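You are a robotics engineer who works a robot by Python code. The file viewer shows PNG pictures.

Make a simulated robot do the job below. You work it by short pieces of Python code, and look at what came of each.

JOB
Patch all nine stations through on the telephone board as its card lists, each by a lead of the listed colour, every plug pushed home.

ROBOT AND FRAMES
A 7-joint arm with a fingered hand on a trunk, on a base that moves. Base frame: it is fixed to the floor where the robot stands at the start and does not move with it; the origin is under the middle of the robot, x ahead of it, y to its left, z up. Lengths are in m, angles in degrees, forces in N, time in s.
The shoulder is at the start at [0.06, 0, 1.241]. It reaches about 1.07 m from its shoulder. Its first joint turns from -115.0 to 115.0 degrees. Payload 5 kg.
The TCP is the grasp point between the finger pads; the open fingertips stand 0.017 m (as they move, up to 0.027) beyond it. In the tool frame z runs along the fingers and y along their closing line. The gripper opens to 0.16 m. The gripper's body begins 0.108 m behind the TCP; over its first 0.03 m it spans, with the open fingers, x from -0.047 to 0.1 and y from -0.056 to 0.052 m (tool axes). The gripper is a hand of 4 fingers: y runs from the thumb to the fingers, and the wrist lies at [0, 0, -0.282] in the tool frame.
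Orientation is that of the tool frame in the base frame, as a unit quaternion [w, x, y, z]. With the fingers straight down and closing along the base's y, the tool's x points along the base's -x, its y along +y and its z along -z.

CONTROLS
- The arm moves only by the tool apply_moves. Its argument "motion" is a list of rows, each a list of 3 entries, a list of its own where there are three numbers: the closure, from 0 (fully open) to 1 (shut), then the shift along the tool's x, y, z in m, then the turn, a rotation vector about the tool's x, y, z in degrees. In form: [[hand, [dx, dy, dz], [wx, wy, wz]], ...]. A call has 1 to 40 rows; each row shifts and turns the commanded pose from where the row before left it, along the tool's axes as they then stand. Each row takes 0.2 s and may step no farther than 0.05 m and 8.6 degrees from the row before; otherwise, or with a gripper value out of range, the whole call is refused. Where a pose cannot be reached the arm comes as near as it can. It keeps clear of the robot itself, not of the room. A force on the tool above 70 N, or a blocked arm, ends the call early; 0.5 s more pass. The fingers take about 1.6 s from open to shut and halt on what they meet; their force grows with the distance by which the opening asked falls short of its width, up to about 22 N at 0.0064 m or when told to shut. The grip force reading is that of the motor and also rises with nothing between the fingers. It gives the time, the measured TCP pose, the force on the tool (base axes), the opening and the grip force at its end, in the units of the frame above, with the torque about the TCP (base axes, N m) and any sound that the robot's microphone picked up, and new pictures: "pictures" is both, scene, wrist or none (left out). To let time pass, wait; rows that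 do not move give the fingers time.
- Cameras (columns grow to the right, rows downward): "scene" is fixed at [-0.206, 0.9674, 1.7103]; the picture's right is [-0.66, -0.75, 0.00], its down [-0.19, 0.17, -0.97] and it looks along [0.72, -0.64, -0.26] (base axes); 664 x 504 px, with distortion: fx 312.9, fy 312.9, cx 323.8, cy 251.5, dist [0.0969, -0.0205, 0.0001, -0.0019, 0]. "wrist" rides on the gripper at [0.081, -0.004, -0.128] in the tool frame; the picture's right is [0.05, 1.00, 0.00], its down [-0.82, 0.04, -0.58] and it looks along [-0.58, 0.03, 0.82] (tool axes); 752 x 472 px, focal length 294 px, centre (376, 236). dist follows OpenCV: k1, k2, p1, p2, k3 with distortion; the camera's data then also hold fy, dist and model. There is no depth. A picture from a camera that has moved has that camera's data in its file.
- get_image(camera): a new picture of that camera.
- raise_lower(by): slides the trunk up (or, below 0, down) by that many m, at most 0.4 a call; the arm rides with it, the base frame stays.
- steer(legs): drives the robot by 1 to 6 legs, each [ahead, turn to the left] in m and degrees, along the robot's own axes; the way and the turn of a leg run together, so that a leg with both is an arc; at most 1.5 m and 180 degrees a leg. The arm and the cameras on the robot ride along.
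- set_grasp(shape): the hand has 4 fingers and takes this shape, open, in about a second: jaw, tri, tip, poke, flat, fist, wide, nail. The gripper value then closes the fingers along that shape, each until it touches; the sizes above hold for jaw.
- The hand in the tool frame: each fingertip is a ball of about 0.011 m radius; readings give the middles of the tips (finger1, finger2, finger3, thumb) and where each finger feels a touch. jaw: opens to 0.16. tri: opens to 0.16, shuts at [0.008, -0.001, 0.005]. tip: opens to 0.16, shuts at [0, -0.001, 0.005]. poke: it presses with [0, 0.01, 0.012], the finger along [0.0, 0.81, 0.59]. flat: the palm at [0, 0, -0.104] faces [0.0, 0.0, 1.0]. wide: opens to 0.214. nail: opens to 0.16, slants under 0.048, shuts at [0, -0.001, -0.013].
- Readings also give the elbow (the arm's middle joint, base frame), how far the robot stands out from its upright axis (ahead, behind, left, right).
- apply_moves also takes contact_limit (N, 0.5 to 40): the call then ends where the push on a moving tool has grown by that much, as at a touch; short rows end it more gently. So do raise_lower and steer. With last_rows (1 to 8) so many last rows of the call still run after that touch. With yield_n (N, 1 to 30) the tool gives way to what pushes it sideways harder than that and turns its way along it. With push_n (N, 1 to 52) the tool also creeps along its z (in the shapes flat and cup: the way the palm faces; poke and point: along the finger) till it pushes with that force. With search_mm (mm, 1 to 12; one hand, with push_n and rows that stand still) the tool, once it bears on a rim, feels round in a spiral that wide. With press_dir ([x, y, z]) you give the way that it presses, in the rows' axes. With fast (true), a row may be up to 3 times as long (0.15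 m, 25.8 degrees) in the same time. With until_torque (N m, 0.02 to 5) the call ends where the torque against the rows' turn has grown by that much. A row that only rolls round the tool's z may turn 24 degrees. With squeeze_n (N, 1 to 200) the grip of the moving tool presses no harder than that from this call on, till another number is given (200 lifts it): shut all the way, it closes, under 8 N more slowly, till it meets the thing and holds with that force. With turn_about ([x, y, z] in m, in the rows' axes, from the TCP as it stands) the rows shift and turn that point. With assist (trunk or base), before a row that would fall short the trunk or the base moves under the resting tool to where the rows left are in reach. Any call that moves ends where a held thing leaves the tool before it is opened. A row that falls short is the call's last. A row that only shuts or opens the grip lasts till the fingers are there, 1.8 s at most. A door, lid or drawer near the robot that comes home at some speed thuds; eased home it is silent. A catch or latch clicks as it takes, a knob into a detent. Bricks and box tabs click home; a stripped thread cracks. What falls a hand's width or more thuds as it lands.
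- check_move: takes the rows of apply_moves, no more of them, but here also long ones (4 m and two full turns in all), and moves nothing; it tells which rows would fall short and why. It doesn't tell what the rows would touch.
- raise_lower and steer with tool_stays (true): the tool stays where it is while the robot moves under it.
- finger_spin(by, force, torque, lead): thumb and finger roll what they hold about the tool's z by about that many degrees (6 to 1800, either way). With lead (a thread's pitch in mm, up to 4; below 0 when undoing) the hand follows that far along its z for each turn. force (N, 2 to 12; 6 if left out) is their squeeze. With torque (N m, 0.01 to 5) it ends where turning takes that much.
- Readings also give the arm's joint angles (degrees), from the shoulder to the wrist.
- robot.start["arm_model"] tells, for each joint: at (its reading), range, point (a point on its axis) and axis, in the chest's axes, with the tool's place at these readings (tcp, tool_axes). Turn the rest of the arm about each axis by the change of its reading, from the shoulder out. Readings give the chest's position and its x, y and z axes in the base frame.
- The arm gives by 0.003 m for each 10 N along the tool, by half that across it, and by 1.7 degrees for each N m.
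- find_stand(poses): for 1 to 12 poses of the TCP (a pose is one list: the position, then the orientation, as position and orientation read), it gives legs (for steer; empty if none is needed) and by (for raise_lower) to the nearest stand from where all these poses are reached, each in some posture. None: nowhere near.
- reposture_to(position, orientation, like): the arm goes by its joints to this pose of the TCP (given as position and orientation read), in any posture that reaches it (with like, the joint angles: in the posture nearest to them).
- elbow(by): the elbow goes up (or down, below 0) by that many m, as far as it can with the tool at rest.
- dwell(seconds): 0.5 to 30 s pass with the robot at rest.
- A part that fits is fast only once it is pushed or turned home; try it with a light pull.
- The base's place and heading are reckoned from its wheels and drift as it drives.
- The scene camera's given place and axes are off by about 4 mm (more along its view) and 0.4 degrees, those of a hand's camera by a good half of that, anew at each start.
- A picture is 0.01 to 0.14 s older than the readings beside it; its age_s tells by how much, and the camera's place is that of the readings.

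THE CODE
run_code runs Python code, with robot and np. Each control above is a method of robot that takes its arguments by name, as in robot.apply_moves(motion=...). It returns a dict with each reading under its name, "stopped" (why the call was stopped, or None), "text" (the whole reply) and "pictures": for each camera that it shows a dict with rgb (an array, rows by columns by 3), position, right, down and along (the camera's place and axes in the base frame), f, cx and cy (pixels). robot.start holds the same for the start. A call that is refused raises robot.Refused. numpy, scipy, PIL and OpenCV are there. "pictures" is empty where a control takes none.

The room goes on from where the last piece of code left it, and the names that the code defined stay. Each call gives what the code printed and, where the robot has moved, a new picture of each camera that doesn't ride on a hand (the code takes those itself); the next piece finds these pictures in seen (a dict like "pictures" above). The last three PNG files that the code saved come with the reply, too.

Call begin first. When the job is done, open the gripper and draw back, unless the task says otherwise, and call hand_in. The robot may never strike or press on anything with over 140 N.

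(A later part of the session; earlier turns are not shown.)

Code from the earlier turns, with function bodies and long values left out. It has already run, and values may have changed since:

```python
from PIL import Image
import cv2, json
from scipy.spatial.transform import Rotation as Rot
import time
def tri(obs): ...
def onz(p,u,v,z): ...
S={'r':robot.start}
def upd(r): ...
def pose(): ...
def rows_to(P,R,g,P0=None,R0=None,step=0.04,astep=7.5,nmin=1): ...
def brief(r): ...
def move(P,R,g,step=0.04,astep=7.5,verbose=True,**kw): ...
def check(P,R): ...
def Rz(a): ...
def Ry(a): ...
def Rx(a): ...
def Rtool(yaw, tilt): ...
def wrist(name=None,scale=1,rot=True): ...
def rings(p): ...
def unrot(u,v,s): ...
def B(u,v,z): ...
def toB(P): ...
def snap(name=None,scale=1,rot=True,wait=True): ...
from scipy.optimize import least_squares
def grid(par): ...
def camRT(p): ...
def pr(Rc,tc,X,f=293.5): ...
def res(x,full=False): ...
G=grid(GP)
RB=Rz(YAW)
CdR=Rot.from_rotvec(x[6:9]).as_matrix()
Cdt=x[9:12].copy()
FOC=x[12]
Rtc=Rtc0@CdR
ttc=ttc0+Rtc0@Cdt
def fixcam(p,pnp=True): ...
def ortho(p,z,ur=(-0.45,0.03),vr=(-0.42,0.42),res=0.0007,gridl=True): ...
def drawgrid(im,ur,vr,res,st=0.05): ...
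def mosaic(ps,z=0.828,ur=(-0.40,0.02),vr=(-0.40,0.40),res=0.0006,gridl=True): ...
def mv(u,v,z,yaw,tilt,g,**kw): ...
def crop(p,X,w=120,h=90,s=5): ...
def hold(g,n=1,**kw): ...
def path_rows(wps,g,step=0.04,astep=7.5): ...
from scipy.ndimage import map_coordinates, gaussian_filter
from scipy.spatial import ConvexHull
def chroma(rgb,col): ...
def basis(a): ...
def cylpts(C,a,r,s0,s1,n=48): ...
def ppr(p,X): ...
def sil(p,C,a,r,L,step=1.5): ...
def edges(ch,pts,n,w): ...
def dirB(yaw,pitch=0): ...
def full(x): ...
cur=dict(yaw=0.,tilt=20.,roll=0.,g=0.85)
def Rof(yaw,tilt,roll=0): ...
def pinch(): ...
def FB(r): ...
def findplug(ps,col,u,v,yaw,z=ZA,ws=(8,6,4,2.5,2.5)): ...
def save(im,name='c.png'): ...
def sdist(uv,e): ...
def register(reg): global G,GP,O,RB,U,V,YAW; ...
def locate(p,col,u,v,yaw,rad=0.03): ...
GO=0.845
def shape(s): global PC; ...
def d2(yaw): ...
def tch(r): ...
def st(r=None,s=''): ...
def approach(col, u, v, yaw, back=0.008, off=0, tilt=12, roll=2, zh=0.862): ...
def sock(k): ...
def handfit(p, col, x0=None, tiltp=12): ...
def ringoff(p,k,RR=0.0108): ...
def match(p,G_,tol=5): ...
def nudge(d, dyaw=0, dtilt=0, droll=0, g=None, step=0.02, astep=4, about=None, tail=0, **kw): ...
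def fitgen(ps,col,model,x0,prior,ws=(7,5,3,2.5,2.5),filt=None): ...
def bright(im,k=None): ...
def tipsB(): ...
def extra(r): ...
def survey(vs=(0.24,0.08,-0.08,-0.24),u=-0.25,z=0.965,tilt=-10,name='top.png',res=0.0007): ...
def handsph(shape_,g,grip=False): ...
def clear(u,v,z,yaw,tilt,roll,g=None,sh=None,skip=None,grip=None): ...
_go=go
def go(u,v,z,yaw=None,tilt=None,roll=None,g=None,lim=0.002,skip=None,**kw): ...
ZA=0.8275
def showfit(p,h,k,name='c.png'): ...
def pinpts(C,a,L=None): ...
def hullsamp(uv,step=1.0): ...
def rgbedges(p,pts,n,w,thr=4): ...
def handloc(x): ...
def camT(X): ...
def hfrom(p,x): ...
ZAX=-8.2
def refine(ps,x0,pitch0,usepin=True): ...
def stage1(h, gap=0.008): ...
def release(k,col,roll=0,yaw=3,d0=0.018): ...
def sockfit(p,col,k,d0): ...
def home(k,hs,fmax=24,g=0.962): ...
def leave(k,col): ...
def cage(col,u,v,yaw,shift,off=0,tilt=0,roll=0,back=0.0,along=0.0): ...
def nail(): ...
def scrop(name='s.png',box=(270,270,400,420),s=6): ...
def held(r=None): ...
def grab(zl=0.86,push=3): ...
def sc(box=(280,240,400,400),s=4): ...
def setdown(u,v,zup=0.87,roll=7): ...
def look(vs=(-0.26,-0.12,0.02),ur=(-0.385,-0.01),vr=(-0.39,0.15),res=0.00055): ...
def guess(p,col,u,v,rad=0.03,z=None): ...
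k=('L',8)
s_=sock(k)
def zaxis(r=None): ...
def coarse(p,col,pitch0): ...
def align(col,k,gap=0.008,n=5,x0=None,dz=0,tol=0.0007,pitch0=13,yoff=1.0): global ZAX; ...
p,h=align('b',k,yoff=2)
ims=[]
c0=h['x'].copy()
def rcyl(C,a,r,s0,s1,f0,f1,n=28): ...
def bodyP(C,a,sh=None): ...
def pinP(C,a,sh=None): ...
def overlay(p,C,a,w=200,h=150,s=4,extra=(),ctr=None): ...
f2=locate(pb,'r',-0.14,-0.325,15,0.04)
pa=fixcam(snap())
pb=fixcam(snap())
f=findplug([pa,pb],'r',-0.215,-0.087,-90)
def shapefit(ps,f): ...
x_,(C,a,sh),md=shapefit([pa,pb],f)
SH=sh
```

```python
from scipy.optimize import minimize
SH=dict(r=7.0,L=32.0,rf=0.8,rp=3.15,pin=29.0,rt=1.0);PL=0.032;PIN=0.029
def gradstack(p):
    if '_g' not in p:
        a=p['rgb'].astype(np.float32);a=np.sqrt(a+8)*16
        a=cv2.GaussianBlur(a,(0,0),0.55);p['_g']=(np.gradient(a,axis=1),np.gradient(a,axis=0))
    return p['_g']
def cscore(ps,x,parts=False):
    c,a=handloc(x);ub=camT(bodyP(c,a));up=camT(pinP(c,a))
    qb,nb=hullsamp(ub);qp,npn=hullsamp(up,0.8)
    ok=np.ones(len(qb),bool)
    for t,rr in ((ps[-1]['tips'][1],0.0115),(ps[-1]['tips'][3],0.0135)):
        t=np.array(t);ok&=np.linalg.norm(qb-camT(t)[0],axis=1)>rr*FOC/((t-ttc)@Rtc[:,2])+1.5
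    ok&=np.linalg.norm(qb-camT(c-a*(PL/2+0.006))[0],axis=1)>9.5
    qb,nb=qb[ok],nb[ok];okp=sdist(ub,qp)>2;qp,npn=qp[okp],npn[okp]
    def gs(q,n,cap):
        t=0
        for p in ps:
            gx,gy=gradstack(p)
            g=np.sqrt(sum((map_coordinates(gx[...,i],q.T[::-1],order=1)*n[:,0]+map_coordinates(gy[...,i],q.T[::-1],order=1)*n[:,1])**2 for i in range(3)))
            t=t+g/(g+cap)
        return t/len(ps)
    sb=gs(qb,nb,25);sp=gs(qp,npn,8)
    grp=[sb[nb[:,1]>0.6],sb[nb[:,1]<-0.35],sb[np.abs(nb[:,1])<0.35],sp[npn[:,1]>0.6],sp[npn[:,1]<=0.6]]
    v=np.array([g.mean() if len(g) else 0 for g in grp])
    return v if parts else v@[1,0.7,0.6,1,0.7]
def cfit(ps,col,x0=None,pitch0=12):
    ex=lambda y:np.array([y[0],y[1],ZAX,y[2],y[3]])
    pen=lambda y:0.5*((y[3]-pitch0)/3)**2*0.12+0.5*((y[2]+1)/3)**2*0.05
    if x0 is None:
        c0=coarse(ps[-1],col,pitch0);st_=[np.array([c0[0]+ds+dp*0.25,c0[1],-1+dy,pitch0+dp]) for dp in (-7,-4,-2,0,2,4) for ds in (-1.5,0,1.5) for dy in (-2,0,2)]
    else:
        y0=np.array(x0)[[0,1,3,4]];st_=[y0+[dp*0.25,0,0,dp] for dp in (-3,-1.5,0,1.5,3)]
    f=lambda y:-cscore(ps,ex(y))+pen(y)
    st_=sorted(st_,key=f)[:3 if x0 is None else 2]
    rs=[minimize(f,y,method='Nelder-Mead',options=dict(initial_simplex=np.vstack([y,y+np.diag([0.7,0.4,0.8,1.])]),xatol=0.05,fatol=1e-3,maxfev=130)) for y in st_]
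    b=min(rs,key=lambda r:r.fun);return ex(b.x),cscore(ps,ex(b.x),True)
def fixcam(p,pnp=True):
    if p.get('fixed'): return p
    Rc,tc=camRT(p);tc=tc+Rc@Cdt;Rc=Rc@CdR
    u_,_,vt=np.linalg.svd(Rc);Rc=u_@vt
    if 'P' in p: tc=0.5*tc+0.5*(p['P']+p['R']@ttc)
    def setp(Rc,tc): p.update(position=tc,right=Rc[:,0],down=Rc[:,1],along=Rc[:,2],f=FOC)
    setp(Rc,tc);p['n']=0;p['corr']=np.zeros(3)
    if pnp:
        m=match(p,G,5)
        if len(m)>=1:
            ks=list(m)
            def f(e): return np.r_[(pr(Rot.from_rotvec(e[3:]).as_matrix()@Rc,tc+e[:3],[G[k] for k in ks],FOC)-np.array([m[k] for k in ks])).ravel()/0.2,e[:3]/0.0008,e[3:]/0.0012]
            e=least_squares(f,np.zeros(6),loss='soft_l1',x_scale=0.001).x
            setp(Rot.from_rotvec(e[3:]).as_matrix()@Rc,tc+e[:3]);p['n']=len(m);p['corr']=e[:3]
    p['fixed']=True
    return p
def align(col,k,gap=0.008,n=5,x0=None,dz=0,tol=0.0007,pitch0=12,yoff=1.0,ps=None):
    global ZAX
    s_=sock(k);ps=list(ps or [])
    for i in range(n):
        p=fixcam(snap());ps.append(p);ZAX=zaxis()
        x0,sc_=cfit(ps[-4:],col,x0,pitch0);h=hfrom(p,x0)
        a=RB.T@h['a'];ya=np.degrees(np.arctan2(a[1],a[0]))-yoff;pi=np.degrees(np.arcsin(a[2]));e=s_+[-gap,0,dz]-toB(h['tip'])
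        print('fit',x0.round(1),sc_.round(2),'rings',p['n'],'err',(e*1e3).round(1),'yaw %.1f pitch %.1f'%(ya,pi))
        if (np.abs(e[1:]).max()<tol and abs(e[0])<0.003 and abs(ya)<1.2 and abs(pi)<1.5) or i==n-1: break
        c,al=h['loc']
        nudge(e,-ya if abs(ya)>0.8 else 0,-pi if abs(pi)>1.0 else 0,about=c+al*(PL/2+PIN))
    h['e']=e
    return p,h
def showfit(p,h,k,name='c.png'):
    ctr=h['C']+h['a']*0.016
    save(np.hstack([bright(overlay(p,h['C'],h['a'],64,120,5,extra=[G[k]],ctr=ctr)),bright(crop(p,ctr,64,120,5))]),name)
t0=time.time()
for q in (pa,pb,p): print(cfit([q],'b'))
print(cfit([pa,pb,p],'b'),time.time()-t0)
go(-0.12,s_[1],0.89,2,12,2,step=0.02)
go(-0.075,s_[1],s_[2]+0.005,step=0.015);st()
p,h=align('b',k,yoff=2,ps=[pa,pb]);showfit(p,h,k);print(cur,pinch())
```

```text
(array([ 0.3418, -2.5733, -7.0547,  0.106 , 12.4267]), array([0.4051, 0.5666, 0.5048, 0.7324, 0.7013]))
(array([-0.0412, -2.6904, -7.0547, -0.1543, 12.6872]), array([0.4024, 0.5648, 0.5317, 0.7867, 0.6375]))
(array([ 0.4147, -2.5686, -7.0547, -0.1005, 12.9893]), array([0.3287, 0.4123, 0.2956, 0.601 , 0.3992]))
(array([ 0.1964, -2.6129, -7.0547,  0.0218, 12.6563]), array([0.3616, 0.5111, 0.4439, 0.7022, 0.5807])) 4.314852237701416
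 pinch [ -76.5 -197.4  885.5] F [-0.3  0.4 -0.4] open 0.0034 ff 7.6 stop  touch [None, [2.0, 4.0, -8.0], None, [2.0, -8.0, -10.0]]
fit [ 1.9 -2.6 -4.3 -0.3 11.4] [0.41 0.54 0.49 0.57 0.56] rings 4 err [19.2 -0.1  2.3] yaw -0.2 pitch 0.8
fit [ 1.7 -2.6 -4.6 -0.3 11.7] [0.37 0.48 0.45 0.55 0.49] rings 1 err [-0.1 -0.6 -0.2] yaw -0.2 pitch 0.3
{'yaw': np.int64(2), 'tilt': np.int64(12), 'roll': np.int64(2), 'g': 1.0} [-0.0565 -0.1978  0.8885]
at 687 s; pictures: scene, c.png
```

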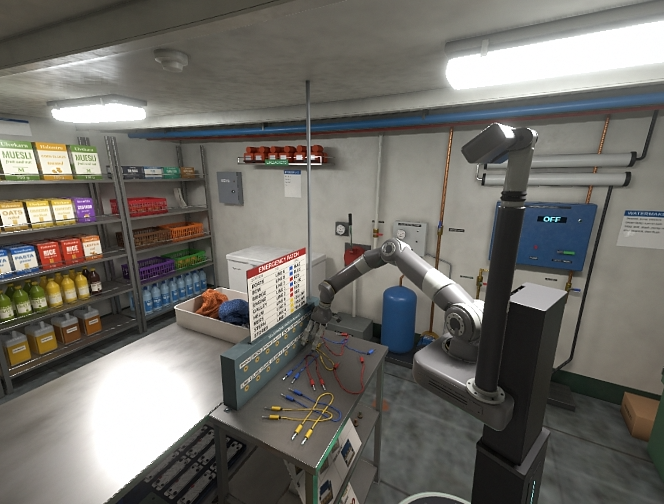

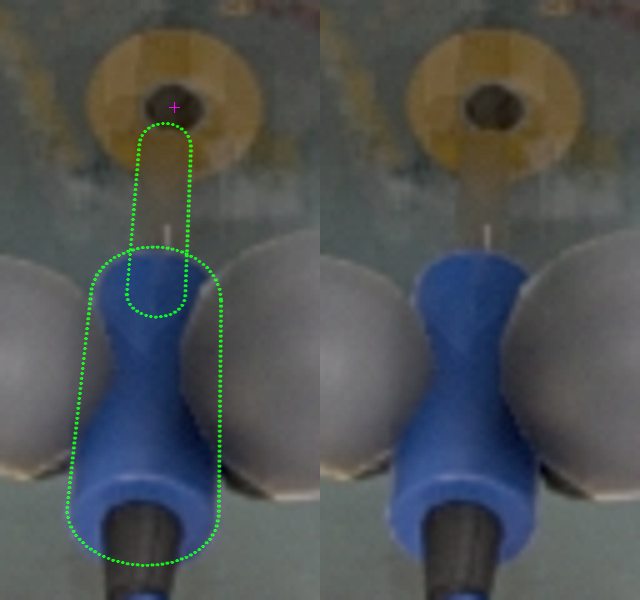

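```python
def stage1(h,k,gap=0.008,want=0.0115,fmax=6.5):
    u0=pinch()[0];tipu=-gap-h['e'][0];log=[]
    r=nudge([-tipu-0.002,h['e'][1]*0.6,h['e'][2]*0.6],step=0.002,tail=3,contact_limit=4)
    corr=np.zeros(3);F0=FB(r);dep=tipu+pinch()[0]-u0
    for i in range(14):
        if r['stopped'] and FB(r)[0]<-2: break
        r=nudge(np.array([0.0018,0,0])+corr,tail=4,contact_limit=7);F=FB(r);dep=tipu+pinch()[0]-u0;f3=tipsB()[2][0]
        log.append('%.1f:%.1f,%.1f,%.1f'%(dep*1e3,-F[0],F[1],F[2]))
        corr=np.r_[0,np.where(np.abs(F[1:])>0.7,np.clip(F[1:]*0.0005,-0.001,0.001),0)]
        t3=r.get('touch',[None]*4)[2]
        if r['stopped'] or -F[0]>fmax or dep>want or f3>-10 or (t3 is not None and f3>-13): break
    print(' | '.join(log));st(r,'stage1 depth %.1f f3 %.1f'%(dep*1e3,tipsB()[2][0]));return dep,r
r=hold(1.0,2,squeeze_n=10);st(r)
c,al=h['loc'];nudge([0,-0.0006,-0.0008],dyaw=1.5,about=c+al*(PL/2+PIN))
p=fixcam(snap());ZAX=-5.8;x_,_=cfit([p],'b',h['x']);h=hfrom(p,x_);h['e']=s_+[-0.008,0,0]-toB(h['tip']);print(x_,h['e']*1e3)
dep,r=stage1(h,k)
p=fixcam(snap());h2=hfrom(p,h['x']);showfit(p,h2,k)
```

```text
pinch [ -56.5 -197.8  888.6] F [ 0.1  0.1 -0.1] open 0.0035 ff 4.6 stop  touch [None, [2.0, 4.0, -8.0], None, [1.0, -8.0, -10.0]]
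[ 0.2195 -2.5657 -5.8    -0.9553 12.408 ] [ 1.9076  0.8381 -0.3972]
-0.6:0.3,0.1,0.0 | -1.0:-0.1,-0.1,-0.1 | 2.4:-0.3,0.1,-0.4 | 4.1:-0.1,-0.1,0.1 | 4.4:0.2,0.0,0.1 | 6.1:1.0,0.2,0.0 | 6.8:4.0,0.7,0.6 | 7.1:6.3,1.5,1.0 | 8.6:8.9,1.2,0.7
stage1 depth 8.6 f3 -10.6 pinch [ -37.9 -199.9  886.9] F [-8.9  1.2  0.7] open 0.0034 ff 9.8 stop  touch [None, [0.0, 5.0, -8.0], [-40.0, 94.0, 6.0], [0.0, -8.0, -7.0]]
at 702 s; pictures: scene, c.png
```

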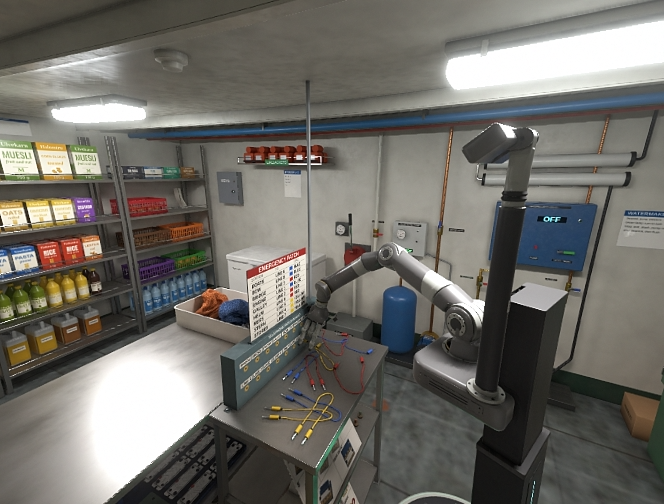

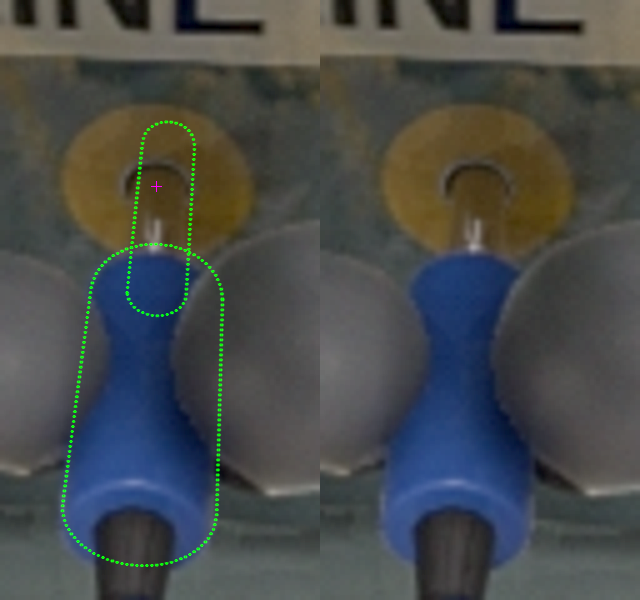

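```python
def release(k,col,roll=2,yaw=5,d0=0.02):
    s_=sock(k)
    if FB(S['r'])[0]<-5: nudge([-0.002,0,0])
    r=hold(0.88,2,squeeze_n=200);cur['g']=0.88
    go(-(d0+PL+0.011),s_[1]-0.0015,s_[2]+0.0003,yaw,18,roll,step=0.005,astep=2,fine=1,skip=k,lim=-0.002)
    p=fixcam(snap());hs=sockfit(p,col,k,d0);print('standing',hs['x'].round(1),round(hs['md'],2),hs['n'],'e',(hs['e']*1e3).round(1),'rings',p['n']);st()
    return p,hs
p,hs=release(k,'b',d0=0.021)
save(bright(overlay(p,hs['C'],hs['a'],120,130,4,extra=[G[k]])))
```

```text
standing [20.7  0.8] 0.28 119 e [ 3.6 -0.4 -2. ] rings 2
 pinch [ -66.4 -199.7  880.7] F [0.2 0.2 0.5] open 0.0198 ff 0.0 stop  touch []
at 707 s; pictures: scene, c.png
```

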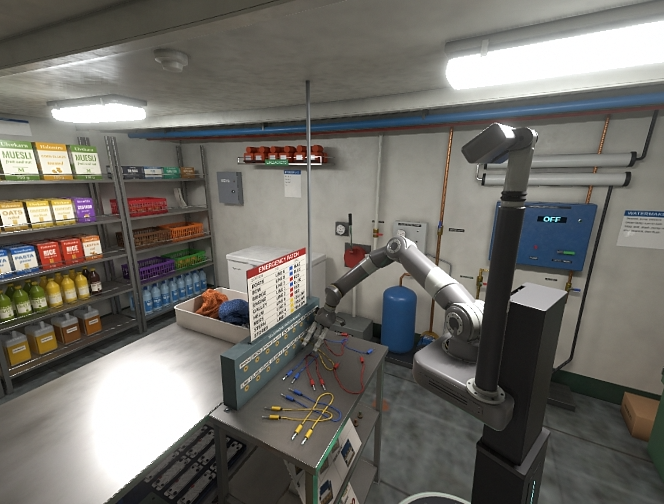

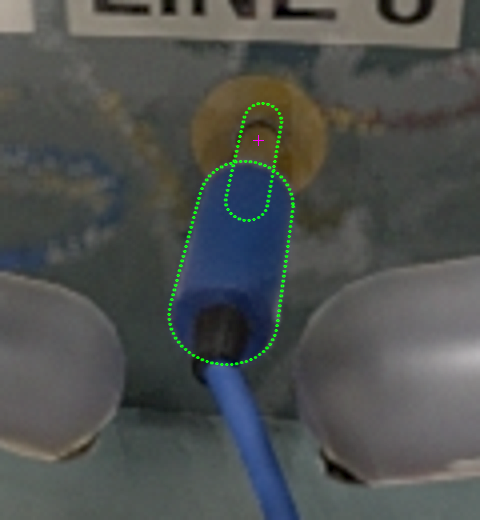

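```python
def home(k,hs,fmax=24,g=0.962):
    heard=[];e=hs['e']+[0.002,0,0.0005]
    if np.abs(e).max()>0.0008: nudge(e)
    r=hold(g,2);cur['g']=g;log=[];corr=np.zeros(3)
    for i in range(28):
        r=nudge(np.array([0.002,0,0])+corr,tail=2,contact_limit=15);F=FB(r);q=pinch()
        corr=np.r_[0,np.where(np.abs(F[1:])>1.5,np.clip(F[1:]*0.0003,-0.0007,0.0007),0)]
        log.append('%.1f:%.0f,%.0f,%.0f%s'%(q[0]*1e3,-F[0],F[1],F[2],' '+str(r['heard']) if 'heard' in r else ''))
        if 'heard' in r: heard.append(r['heard'])
        if r['stopped']: log.append(r['stopped'][:70]);break
        if -F[0]>fmax or (heard and -F[0]>17 and q[0]>-0.041): break
        if q[0]>-0.031: break
    print(' | '.join(log));st(r,'f3 %.1f'%tipsB()[2][0])
    return heard,r
heard,r=home(k,hs)
if heard:
    p,hs=leave(k,'b')
    go(-0.22,-0.24,0.96,0,0,0)
    sv=look()
```

```text
-58.4:4,-0,0 | -58.2:6,-0,2 | -57.3:8,-0,1 | -53.7:6,0,1 | -52.1:6,0,1 | -49.6:9,-0,2 | -50.3:10,-0,2 | -48.9:11,-0,2 | -45.3:11,1,0 | -43.2:9,0,-0 | -40.5:9,1,0 | -39.3:9,1,0 | -37.3:9,2,-1 snap | -37.0:13,2,-0 | -29.3:6,1,1
f3 -11.5 pinch [ -29.3 -201.2  883.6] F [-6.4  1.4  0.9] open 0.0059 ff 0.7 stop  touch [None, [2.0, 8.0, -11.0], None, [0.0, -6.0, -10.0]]
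('L', 8) seat gap mm [0.7 1.3] 0.15 74
at 731 s; pictures: scene, top.png
```

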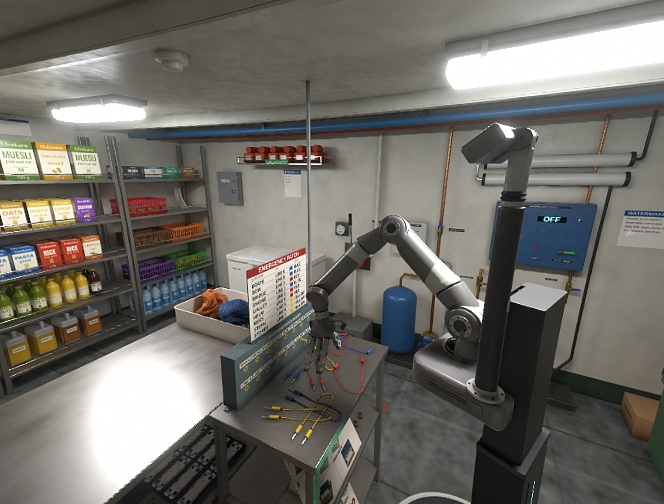

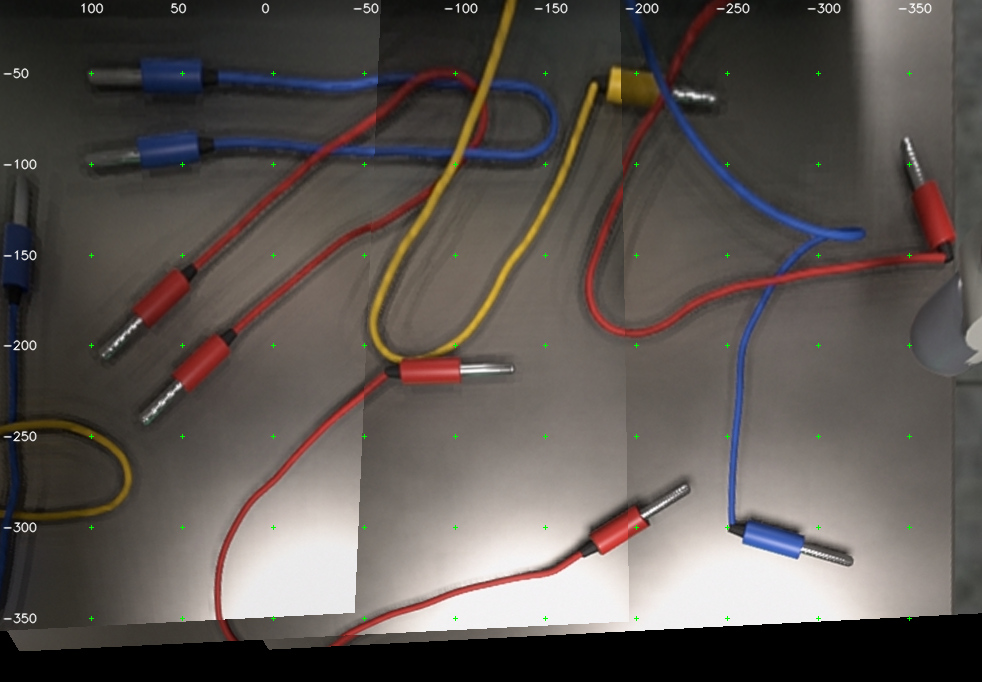

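```python
def approach(col,u,v,yaw,back=0.008,off=0,tilt=12,roll=2,zh=0.862,pull=0,fix=True):
    q=np.array([u,v])-d2(yaw)*back
    go(*q,zh,yaw+off,tilt,roll,g=GO,fine=1)
    p=fixcam(snap());f=locate(p,col,u,v,yaw);print('seen',np.round(f,4))
    q=np.array(f[:2])-d2(f[2])*back
    go(*q,0.850,f[2]+off,fine=2)
    if pull:
        go(*q,0.8355,step=0.003,contact_limit=4)
        q=q+d2(f[2]+90)*pull;go(*q,0.8355,step=0.004,contact_limit=5)
    r=_go(*q,0.829,step=0.003,contact_limit=4);st(r,'down')
    p=fixcam(snap());S['pp']=p
    if fix and off%360==0:
        global ZAX
        ZAX=-13+(pinch()[2]-0.827)*1e3
        x_,sc_=cfit([p],col,None,tilt);print('between tips',x_.round(1),sc_.round(2))
        ds=x_[0]-back*1e3
        if 2.0<abs(ds)<9 and pinch()[2]<0.835:
            nudge([0,0,0.002]);nudge(np.r_[d2(f[2])*ds/1e3,0])
            u_,v_,z_=pinch();r=_go(u_,v_,0.829,step=0.002,contact_limit=4);st(r,'down again')
            p=fixcam(snap());S['pp']=p;x_,sc_=cfit([p],col,None,tilt);print('between tips',x_.round(1),sc_.round(2))
    return f
f=locate(sv[0],'r',-0.127,-0.362,18);print(f)
go(-0.2,-0.25,0.93,0,5,0,g=GO,step=0.045)
go(-0.17,-0.35,0.89,f[2],12,2)
f=approach('r',*f[:3],pull=0.016)
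save(S['pp']['rgb'][::-1,::-1],'w.png')
```

```text
(-0.13144445087874554, -0.36211649107958743, 20.340062047074774, 0.15579930004029896, 81.0)
seen [ -0.1306  -0.3625  20.1428   0.119  108.    ]
aerr 0.2 pinch [-144.6 -352.   832.6] F [ 0.3 -0.6  2.7] open 0.0253 ff 0.0 stop stopped in row 3: the force on the tool changed by as much a touch [None, None, None, [8.0, -16.0, -1.0]]
down pinch [-144.6 -352.   832.6] F [ 0.3 -0.6  2.7] open 0.0253 ff 0.0 stop stopped in row 3: the force on the tool changed by as much a touch [None, None, None, [8.0, -16.0, -1.0]]
between tips [ 6.8 -0.6 -7.4  0.3 13.1] [0.44 0.6  0.54 0.5  0.69]
at 743 s; pictures: scene, w.png
```

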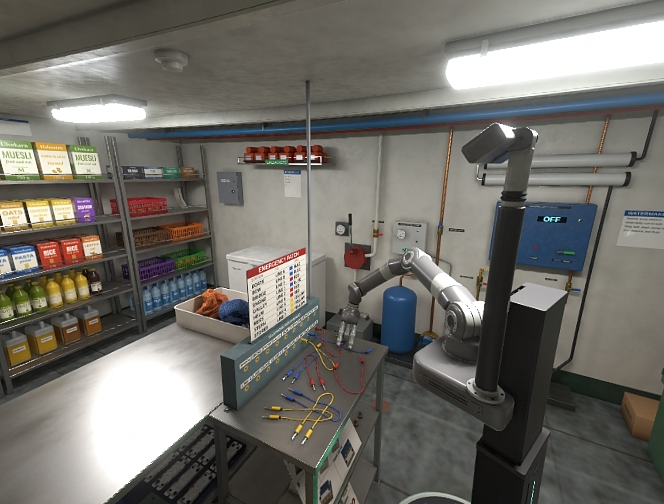

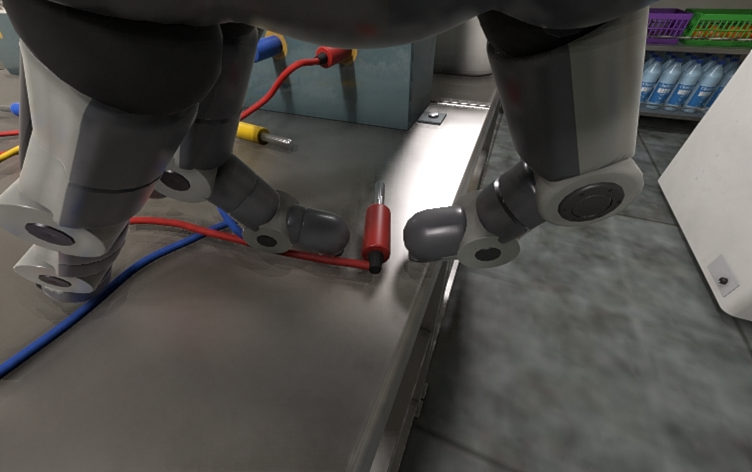

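```python
r=grab(0.865,push=4)
r=hold(1.0,2,squeeze_n=10)
k=('T',7);s_=sock(k)
ps=[]
r=go(-0.17,-0.28,0.93,5,step=0.015,contact_limit=3);st(r);ps.append(fixcam(snap(wait=False)))
r=go(-0.15,-0.16,0.97,1,step=0.015,contact_limit=3);st(r);ps.append(fixcam(snap('w.png',1.0)))
go(-0.08,s_[1],s_[2]+0.005,step=0.015);st()
p,h=align('r',k,ps=ps);showfit(p,h,k);st()
```

```text
shut pinch [-144.3 -349.6  833.1] F [-0.6  1.3  6. ] open 0.0078 ff 5.5 stop  touch [None, [-1.0, 4.0, -9.0], None, [3.0, -9.0, -8.0]]
lift pinch [-143.5 -350.2  863.1] F [ 0.1 -0.  -0.1] open 0.007 ff 5.3 stop  touch [None, [0.0, 4.0, -9.0], None, [2.0, -9.0, -11.0]]
 pinch [-171.1 -279.1  933.1] F [-0.8  1.2 -0.1] open 0.0063 ff 10.0 stop  touch [None, [0.0, 4.0, -10.0], None, [2.0, -9.0, -11.0]]
 pinch [-150.4 -159.7  969.3] F [-0.7 -0.5 -0.9] open 0.0063 ff 10.1 stop  touch [None, [-1.0, 3.0, -10.0], None, [0.0, -9.0, -11.0]]
 pinch [ -79.1 -134.2  967.7] F [0.3 1.  0. ] open 0.0059 ff 10.4 stop  touch [None, [-1.0, 4.0, -9.0], None, [1.0, -8.0, -10.0]]
fit [ 7.1 -2.7 -7.5  3.1 13.8] [0.4  0.43 0.38 0.53 0.59] rings 6 err [17.2 -0.5  2.9] yaw 3.2 pitch -1.3
fit [ 6.8 -2.8 -7.5  3.1 13.3] [0.4  0.43 0.37 0.52 0.52] rings 5 err [ 1.5 -0.2  0.4] yaw 0.2 pitch 0.3
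 pinch [ -63.1 -131.5  968.5] F [ 0.1 -0.  -0.7] open 0.0059 ff 9.9 stop  touch [None, [-1.0, 4.0, -9.0], None, [1.0, -8.0, -10.0]]
at 761 s; pictures: scene, w.png, c.png
```

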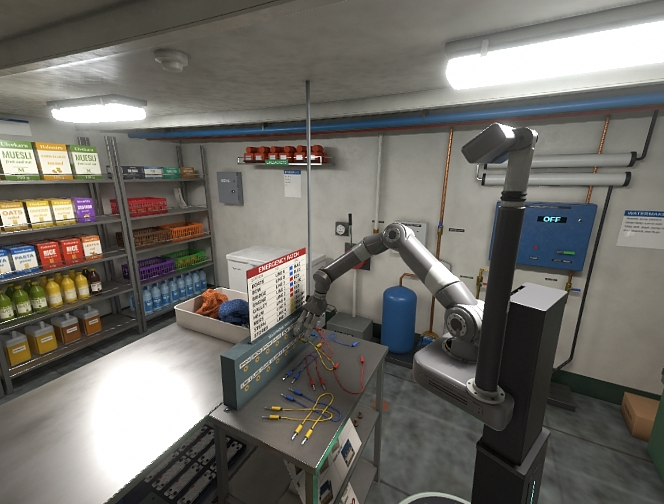

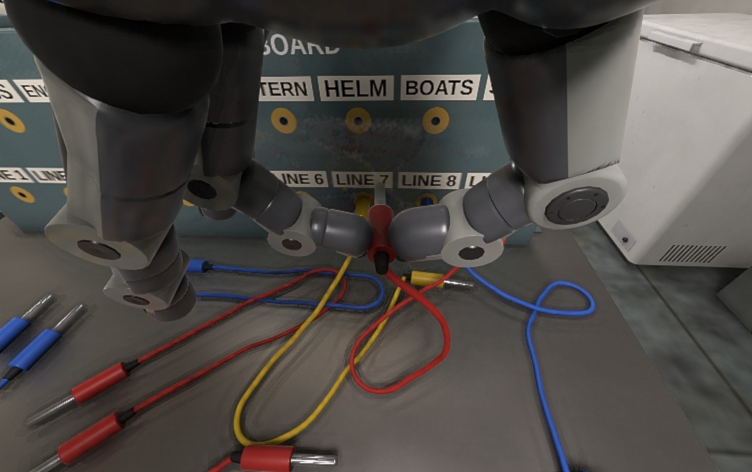

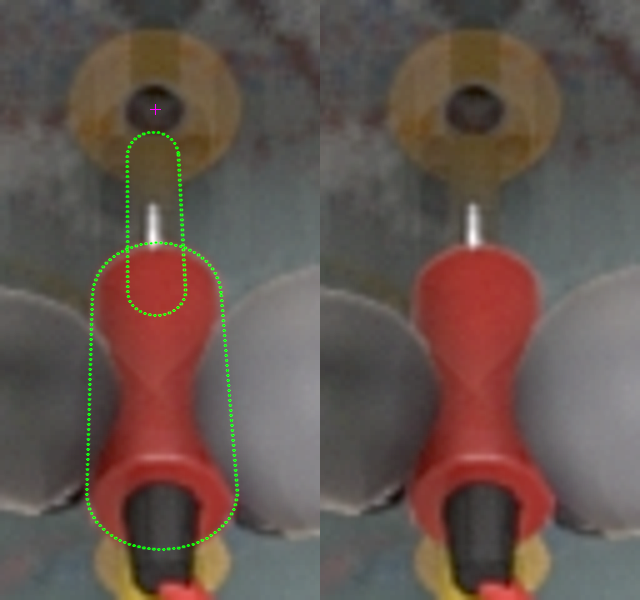

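```python
def prep(h,k,col,minyaw=0.5):
    # turn the hand a little to the left if the idle finger would reach the board too early
    if cur['yaw']<minyaw:
        c,al=h['loc'];nudge(h['e']*[0,1,1],dyaw=min(2.0,minyaw-cur['yaw']),about=c+al*(PL/2+PIN))
        p=fixcam(snap());h=hfrom(p,h['x']);h['e']=sock(k)+[-0.008,0,0]-toB(h['tip']);print('err',(h['e']*1e3).round(1))
    return h
h=prep(h,k,'r')
dep,r=stage1(h,k)
p=fixcam(snap());h2=hfrom(p,h['x']);showfit(p,h2,k)
```

```text
err [ 1.3  1.8 -0.4]
1.1:0.2,-0.2,-0.2 | 3.4:0.0,-0.2,-0.4 | 6.2:0.2,-0.2,-0.7 | 7.8:-0.6,0.3,-0.7 | 8.8:0.1,-0.0,0.4 | 8.5:2.2,-0.3,-0.1 | 8.9:3.7,0.2,0.1
stage1 depth 8.9 f3 -11.7 pinch [ -45.5 -132.1  970.9] F [-3.7  0.2  0.1] open 0.0054 ff 10.3 stop  touch [None, [-0.0, 4.0, -9.0], [-40.0, 95.0, 6.0], [1.0, -9.0, -10.0]]
at 773 s; pictures: scene, c.png
```

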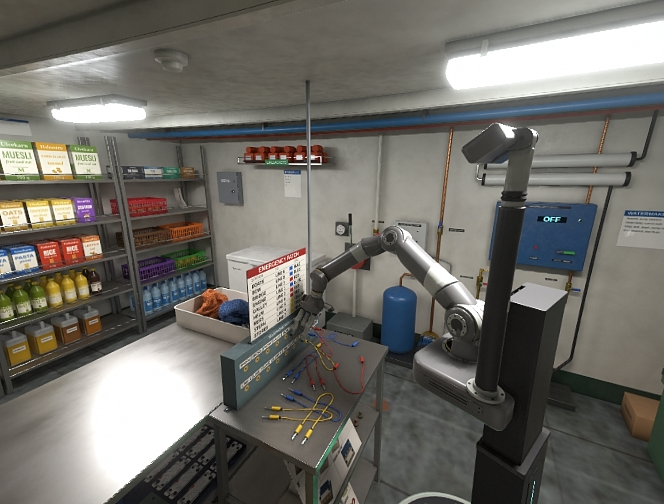

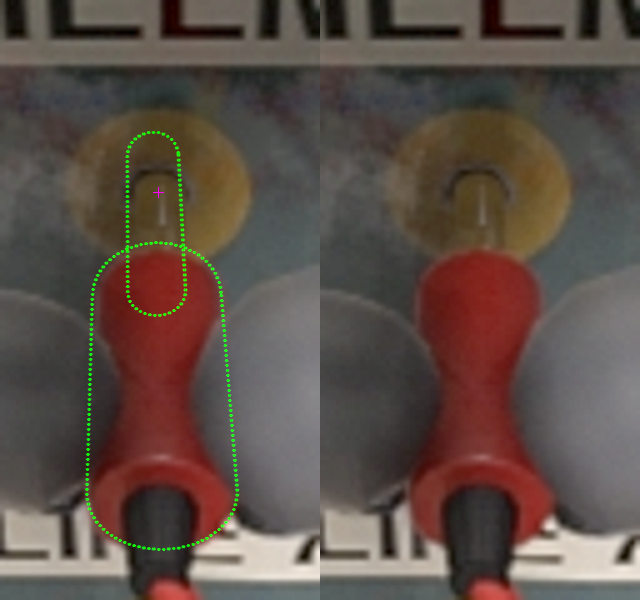

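```python
def deeper(dep,want=0.0105):
    if dep>=want: return dep
    u0=pinch()[0]
    r=nudge([0,0,0],dyaw=2,astep=1,tail=2)
    for i in range(3):
        r=nudge([0.0017,0,0],tail=3,contact_limit=7);F=FB(r)
        if r['stopped'] or -F[0]>6.5 or tipsB()[2][0]>-11.5 or dep+pinch()[0]-u0>want+0.001: break
    dep+=pinch()[0]-u0;st(r,'deeper %.1f'%(dep*1e3));return dep
def home(k,hs,fmax=22,g=0.973):
    heard=[];e=hs['e']+[0.002,0,0.0005]
    if np.abs(e).max()>0.0008: nudge(e)
    r=hold(g,2);cur['g']=g;log=[];corr=np.zeros(3)
    for i in range(28):
        r=nudge(np.array([0.002,0,0])+corr,tail=2,contact_limit=15);F=FB(r);q=pinch()
        corr=np.r_[0,np.where(np.abs(F[1:])>1.5,np.clip(F[1:]*0.0003,-0.0007,0.0007),0)]
        log.append('%.1f:%.0f,%.0f,%.0f%s'%(q[0]*1e3,-F[0],F[1],F[2],' '+str(r['heard']) if 'heard' in r else ''))
        if 'heard' in r: heard.append(r['heard'])
        if r['stopped']: log.append(r['stopped'][:70]);break
        if -F[0]>fmax or (heard and -F[0]>15 and q[0]>-0.042): break
        if q[0]>-0.032: break
    print(' | '.join(log));st(r,'f3 %.1f'%tipsB()[2][0])
    return heard,r
def finish(k,col,dep,roll=2):
    p,hs=release(k,col,roll=roll,d0=PIN-dep)
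    im=bright(overlay(p,hs['C'],hs['a'],110,110,3,extra=[G[k]]))
    if not(hs['n']>45 and hs['md']<0.45 and 10<hs['x'][0]<24): save(im);print('CHECK: not sure it stands');return False
    heard,r=home(k,hs)
    if not heard: print('CHECK: no snap');save(im);return False
    p,hs=leave(k,col);save(np.hstack([im,bright(overlay(p,hs['C'],hs['a'],110,110,3,extra=[G[k]]))]));return True
dep=deeper(dep)
if finish(k,'r',dep):
    go(-0.22,-0.2,0.99,0,0,0)
    sv=look()
```

```text
deeper 14.3 pinch [ -40.2 -131.5  970.2] F [-4.3 -0.6  0.3] open 0.0054 ff 10.1 stop  touch [None, [0.0, 4.0, -9.0], [-41.0, 94.0, 6.0], [-0.0, -8.0, -9.0]]
standing [18.   0.5] 0.22 127 e [-2.4  2.  -1.4] rings 7
 pinch [ -56.5 -135.9  964.9] F [-0.1  0.6  0.1] open 0.02 ff 0.0 stop  touch []
-56.4:4,-0,1 | -55.7:4,-0,1 | -54.5:4,-0,0 | -52.0:5,-0,-0 | -51.8:7,-0,1 | -49.9:9,-0,0 | -49.2:11,-1,2 | -48.3:13,-1,1 | -44.2:11,0,1 | -42.5:11,0,1 | -41.1:11,0,1 | -37.9:11,0,2 snap | -37.5:14,-1,1 | -36.7:18,-0,0
f3 -17.0 pinch [ -36.7 -133.4  964. ] F [-18.1  -0.4   0.5] open 0.0058 ff 4.3 stop  touch [None, [-5.0, 8.0, -11.0], None, [-4.0, -6.0, -12.0]]
('T', 7) seat gap mm [0.8 0.6] 0.25 81
at 804 s; pictures: scene, c.png, top.png
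```

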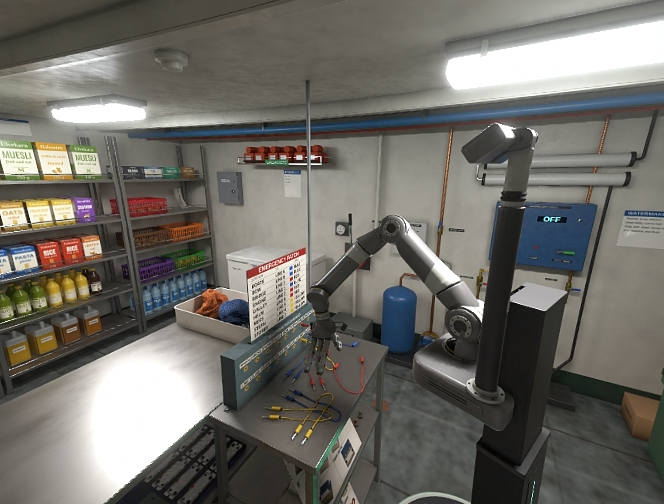

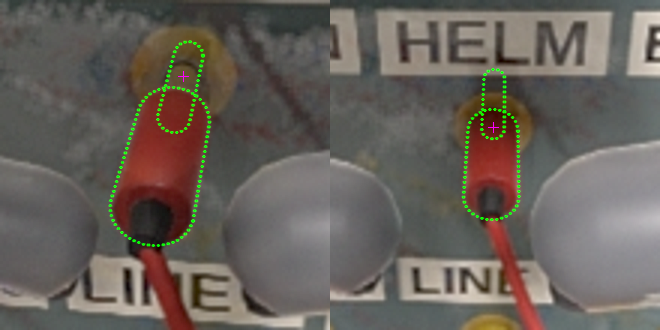

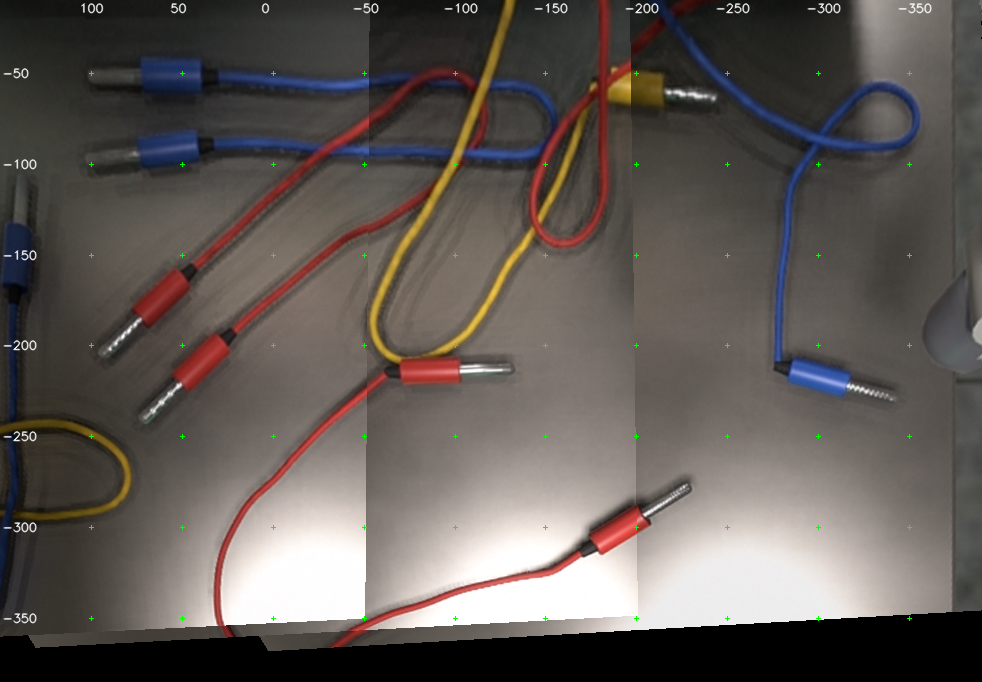

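```python
go(-0.2,-0.1,0.93,-33,4,0,g=GO,step=0.045)
go(-0.17,-0.117,0.87,fine=1)
p=fixcam(snap('w.png',1.0))
im=ortho(p,0.8225,(-0.22,-0.09),(-0.2,-0.04),0.0004,False);drawgrid(im,(-0.22,-0.09),(-0.2,-0.04),0.0004,0.02);save(bright(im))
```

```text
at 808 s; pictures: scene, w.png, c.png
```

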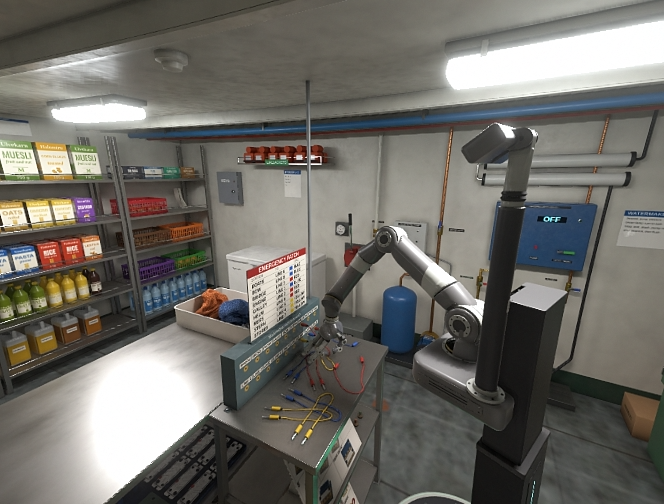

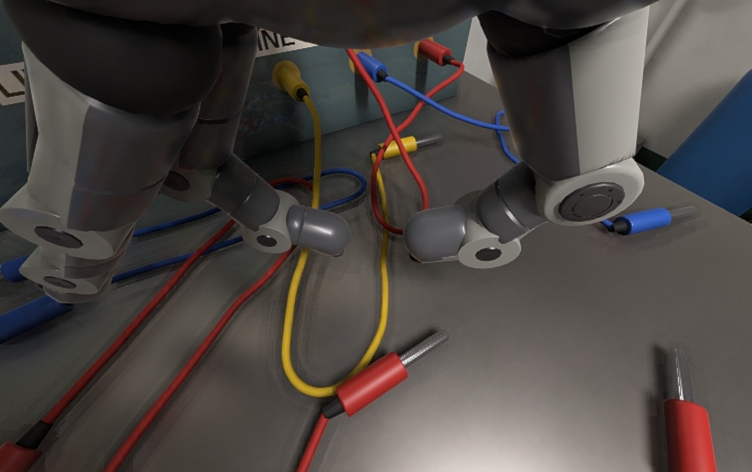

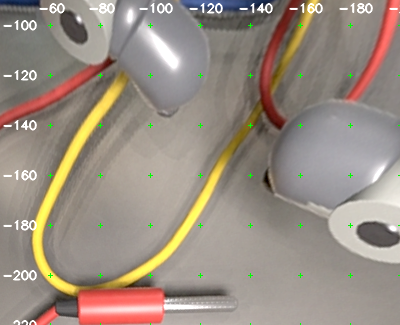

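```python
go(-0.165,-0.122,0.848,-30,0,0,g=0.9,fine=2)
r=_go(-0.165,-0.122,0.829,step=0.003,contact_limit=4);st(r)
r=hold(0.9,3,push_n=2)
r=hold(0.985,1,push_n=2,squeeze_n=6);cur['g']=0.985;r=hold(0.985,4,push_n=2);st(r)
r=go(-0.17,-0.12,0.85,step=0.005);st(r)
p=fixcam(snap('w.png',1.0))
```

```text
aerr 0.4 pinch [-165.  -122.6  832.1] F [-0.3 -0.1  1.3] open 0.0166 ff 0.1 stop stopped in row 7: the force on the tool changed by as much a touch [None, [0.0, 19.0, -1.0], None, [-0.0, -21.0, -2.0]]
 pinch [-165.  -122.6  832.1] F [-0.3 -0.1  1.3] open 0.0166 ff 0.1 stop stopped in row 7: the force on the tool changed by as much a touch [None, [0.0, 19.0, -1.0], None, [-0.0, -21.0, -2.0]]
 pinch [-164.2 -120.   833.9] F [0.3 0.7 3.9] open 0.0001 ff 5.9 stop  touch [[30.0, 113.0, 4.0], None, [-29.0, 112.0, 4.0], None]
 pinch [-171.  -120.9  848.2] F [0.  0.1 1.6] open 0.0001 ff 6.2 stop  touch []
at 818 s; pictures: scene, w.png
```

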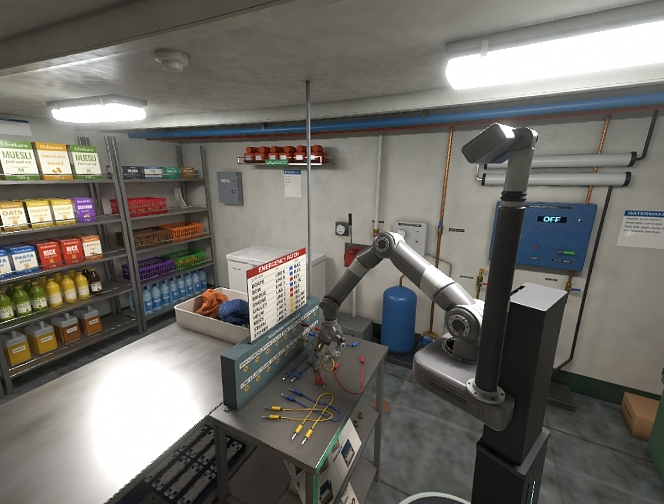

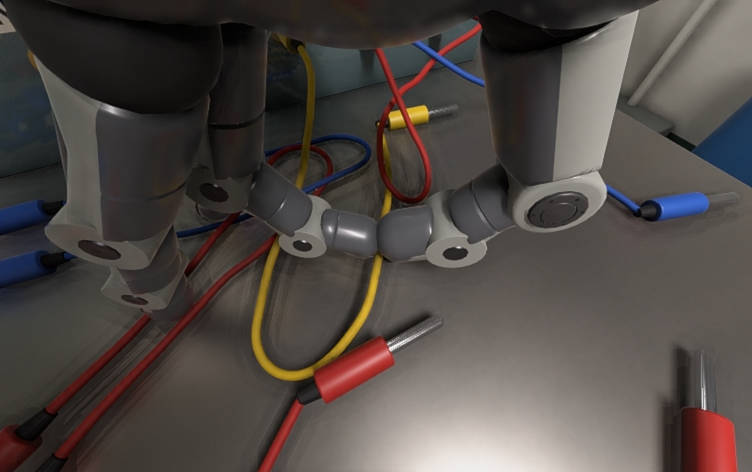

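```python
r=go(-0.185,-0.14,0.865,step=0.006);st(r)
p=fixcam(snap('w.png',1.0))
```

```text
pinch [-184.3 -141.   864.7] F [0.2 0.3 0.5] open 0.0001 ff 6.4 stop  touch []
at 820 s; pictures: scene, w.png
```

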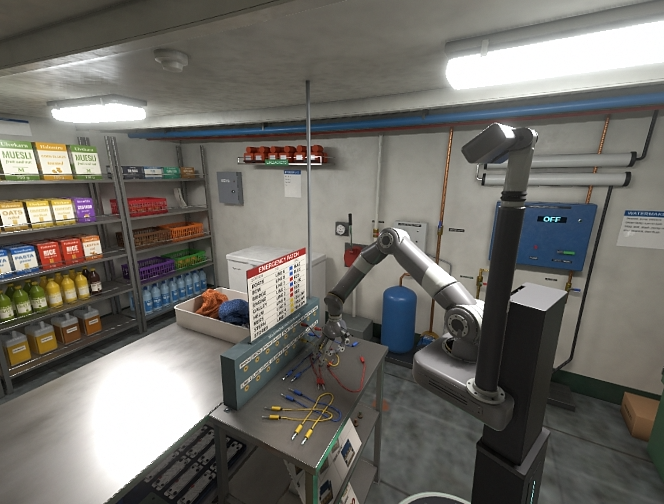

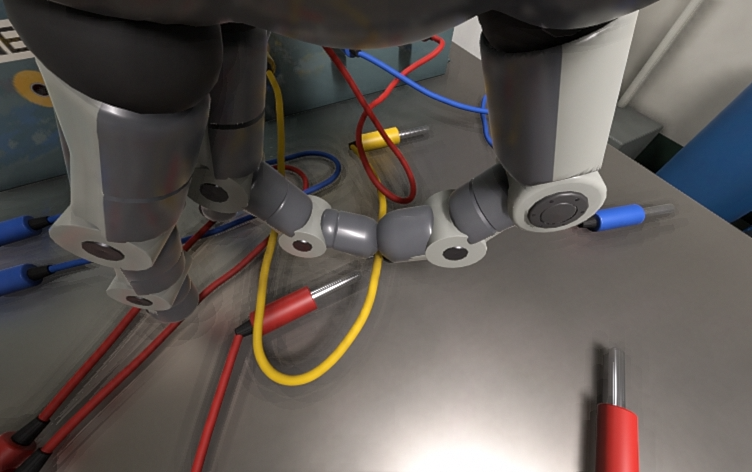

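```python
r=go(-0.275,-0.155,0.86,-15,step=0.008,astep=2,contact_limit=2.5);st(r)
p=fixcam(snap('w.png',1.0))
```

```text
pinch [-276.6 -153.   860.1] F [ 0.7 -0.2 -0.7] open 0.0001 ff 5.7 stop  touch []
at 825 s; pictures: scene, w.png
```

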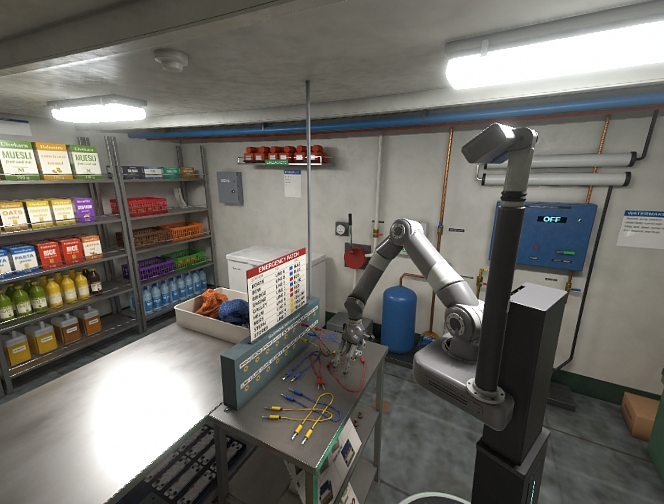

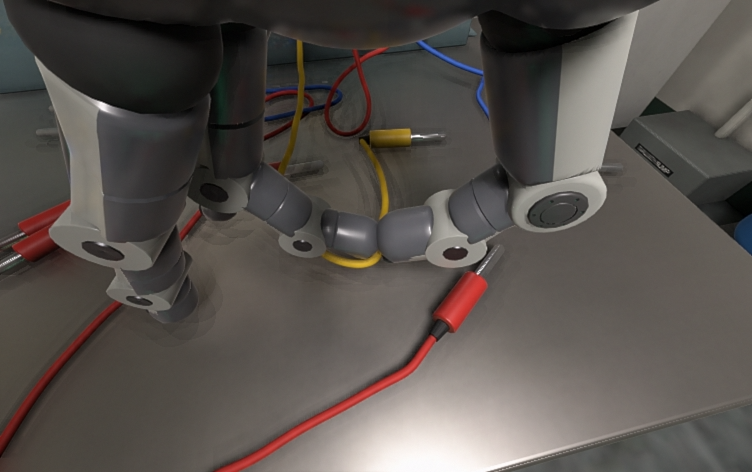

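```python
r=go(-0.295,-0.15,0.85,step=0.005,contact_limit=2.0);st(r)
u,v,z=pinch();r=go(u+0.004,v,0.84,roll=6,step=0.004,contact_limit=4)
hold(0.9,2,squeeze_n=200);cur['g']=0.9
go(u,v,0.89,roll=0,step=0.01)
go(-0.24,-0.2,0.92,0,0,0)
upd(robot.dwell(seconds=4))
p=fixcam(snap('w.png',1.0));print(locate(p,'y',-0.18,-0.19,-100,0.05))
```

```text
aerr 0.4 pinch [-290.9 -152.6  852. ] F [ 2.4 -0.6  0.3] open 0.0001 ff 5.9 stop stopped in row 5: the force on the tool changed by as much a touch []
 pinch [-290.9 -152.6  852. ] F [ 2.4 -0.6  0.3] open 0.0001 ff 5.9 stop stopped in row 5: the force on the tool changed by as much a touch []
(-0.1443218333829894, -0.18883222764430227, -94.97155653262513, 0.13086224513899242, 101.0)
at 836 s; pictures: scene, w.png
```

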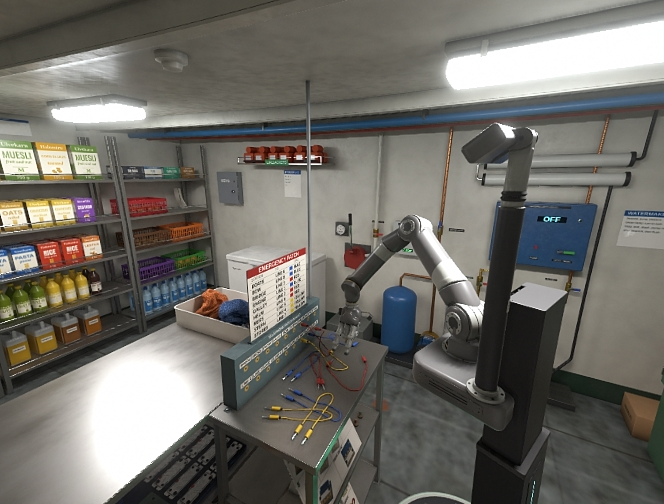

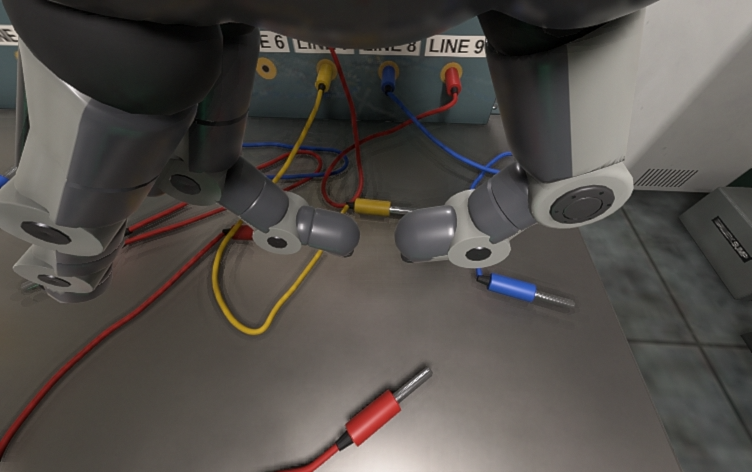

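```python
go(-0.24,-0.2,0.93,-275,0,0,g=GO)
go(-0.17,-0.19,0.87)
f=approach('y',-0.1443,-0.1888,-95,back=-0.003,off=-180,tilt=0,roll=0)
r=grab(0.856)
go(-0.2,-0.2,0.858,step=0.01)
go(-0.205,-0.205,0.858,-175,astep=4)
setdown(-0.205,-0.205)
go(-0.25,-0.2,0.93);go(-0.25,-0.2,0.92,0,5,0)
upd(robot.dwell(seconds=3))
p=fixcam(snap('w.png',1.0));print(locate(p,'y',-0.2,-0.2,0,0.06))
```

```text
seen [ -0.1449  -0.1891 -94.3821   0.2248 136.    ]
aerr 0.2 pinch [-144.3 -192.7  831.1] F [-0.1  0.   3. ] open 0.0246 ff 0.1 stop stopped in row 9: the force on the tool changed by as much a touch [None, None, None, [0.0, -25.0, -2.0]]
down pinch [-144.3 -192.7  831.1] F [-0.1  0.   3. ] open 0.0246 ff 0.1 stop stopped in row 9: the force on the tool changed by as much a touch [None, None, None, [0.0, -25.0, -2.0]]
shut pinch [-144.8 -193.4  831.8] F [-0.7  0.4  3.8] open 0.0086 ff 5.5 stop  touch [[30.0, 116.0, 1.0], [-0.0, 5.0, -9.0], [-30.0, 117.0, -0.0], [0.0, -9.0, -11.0]]
lift pinch [-143.8 -191.6  855.5] F [ 0.4 -0.  -0.3] open 0.0077 ff 5.1 stop  touch [None, [-0.0, 4.0, -9.0], None, [-0.0, -9.0, -11.0]]
set pinch [-204.1 -203.9  834.4] F [-1.6  0.7  3.5] open 0.0081 ff 5.0 stop  touch [None, [-0.0, 5.0, -9.0], None, [0.0, -14.0, -7.0]]
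(-0.17977507282722838, -0.1957017824320523, -51.08284359316896, 0.1782601285138551, 97.0)
at 878 s; pictures: scene, w.png
```

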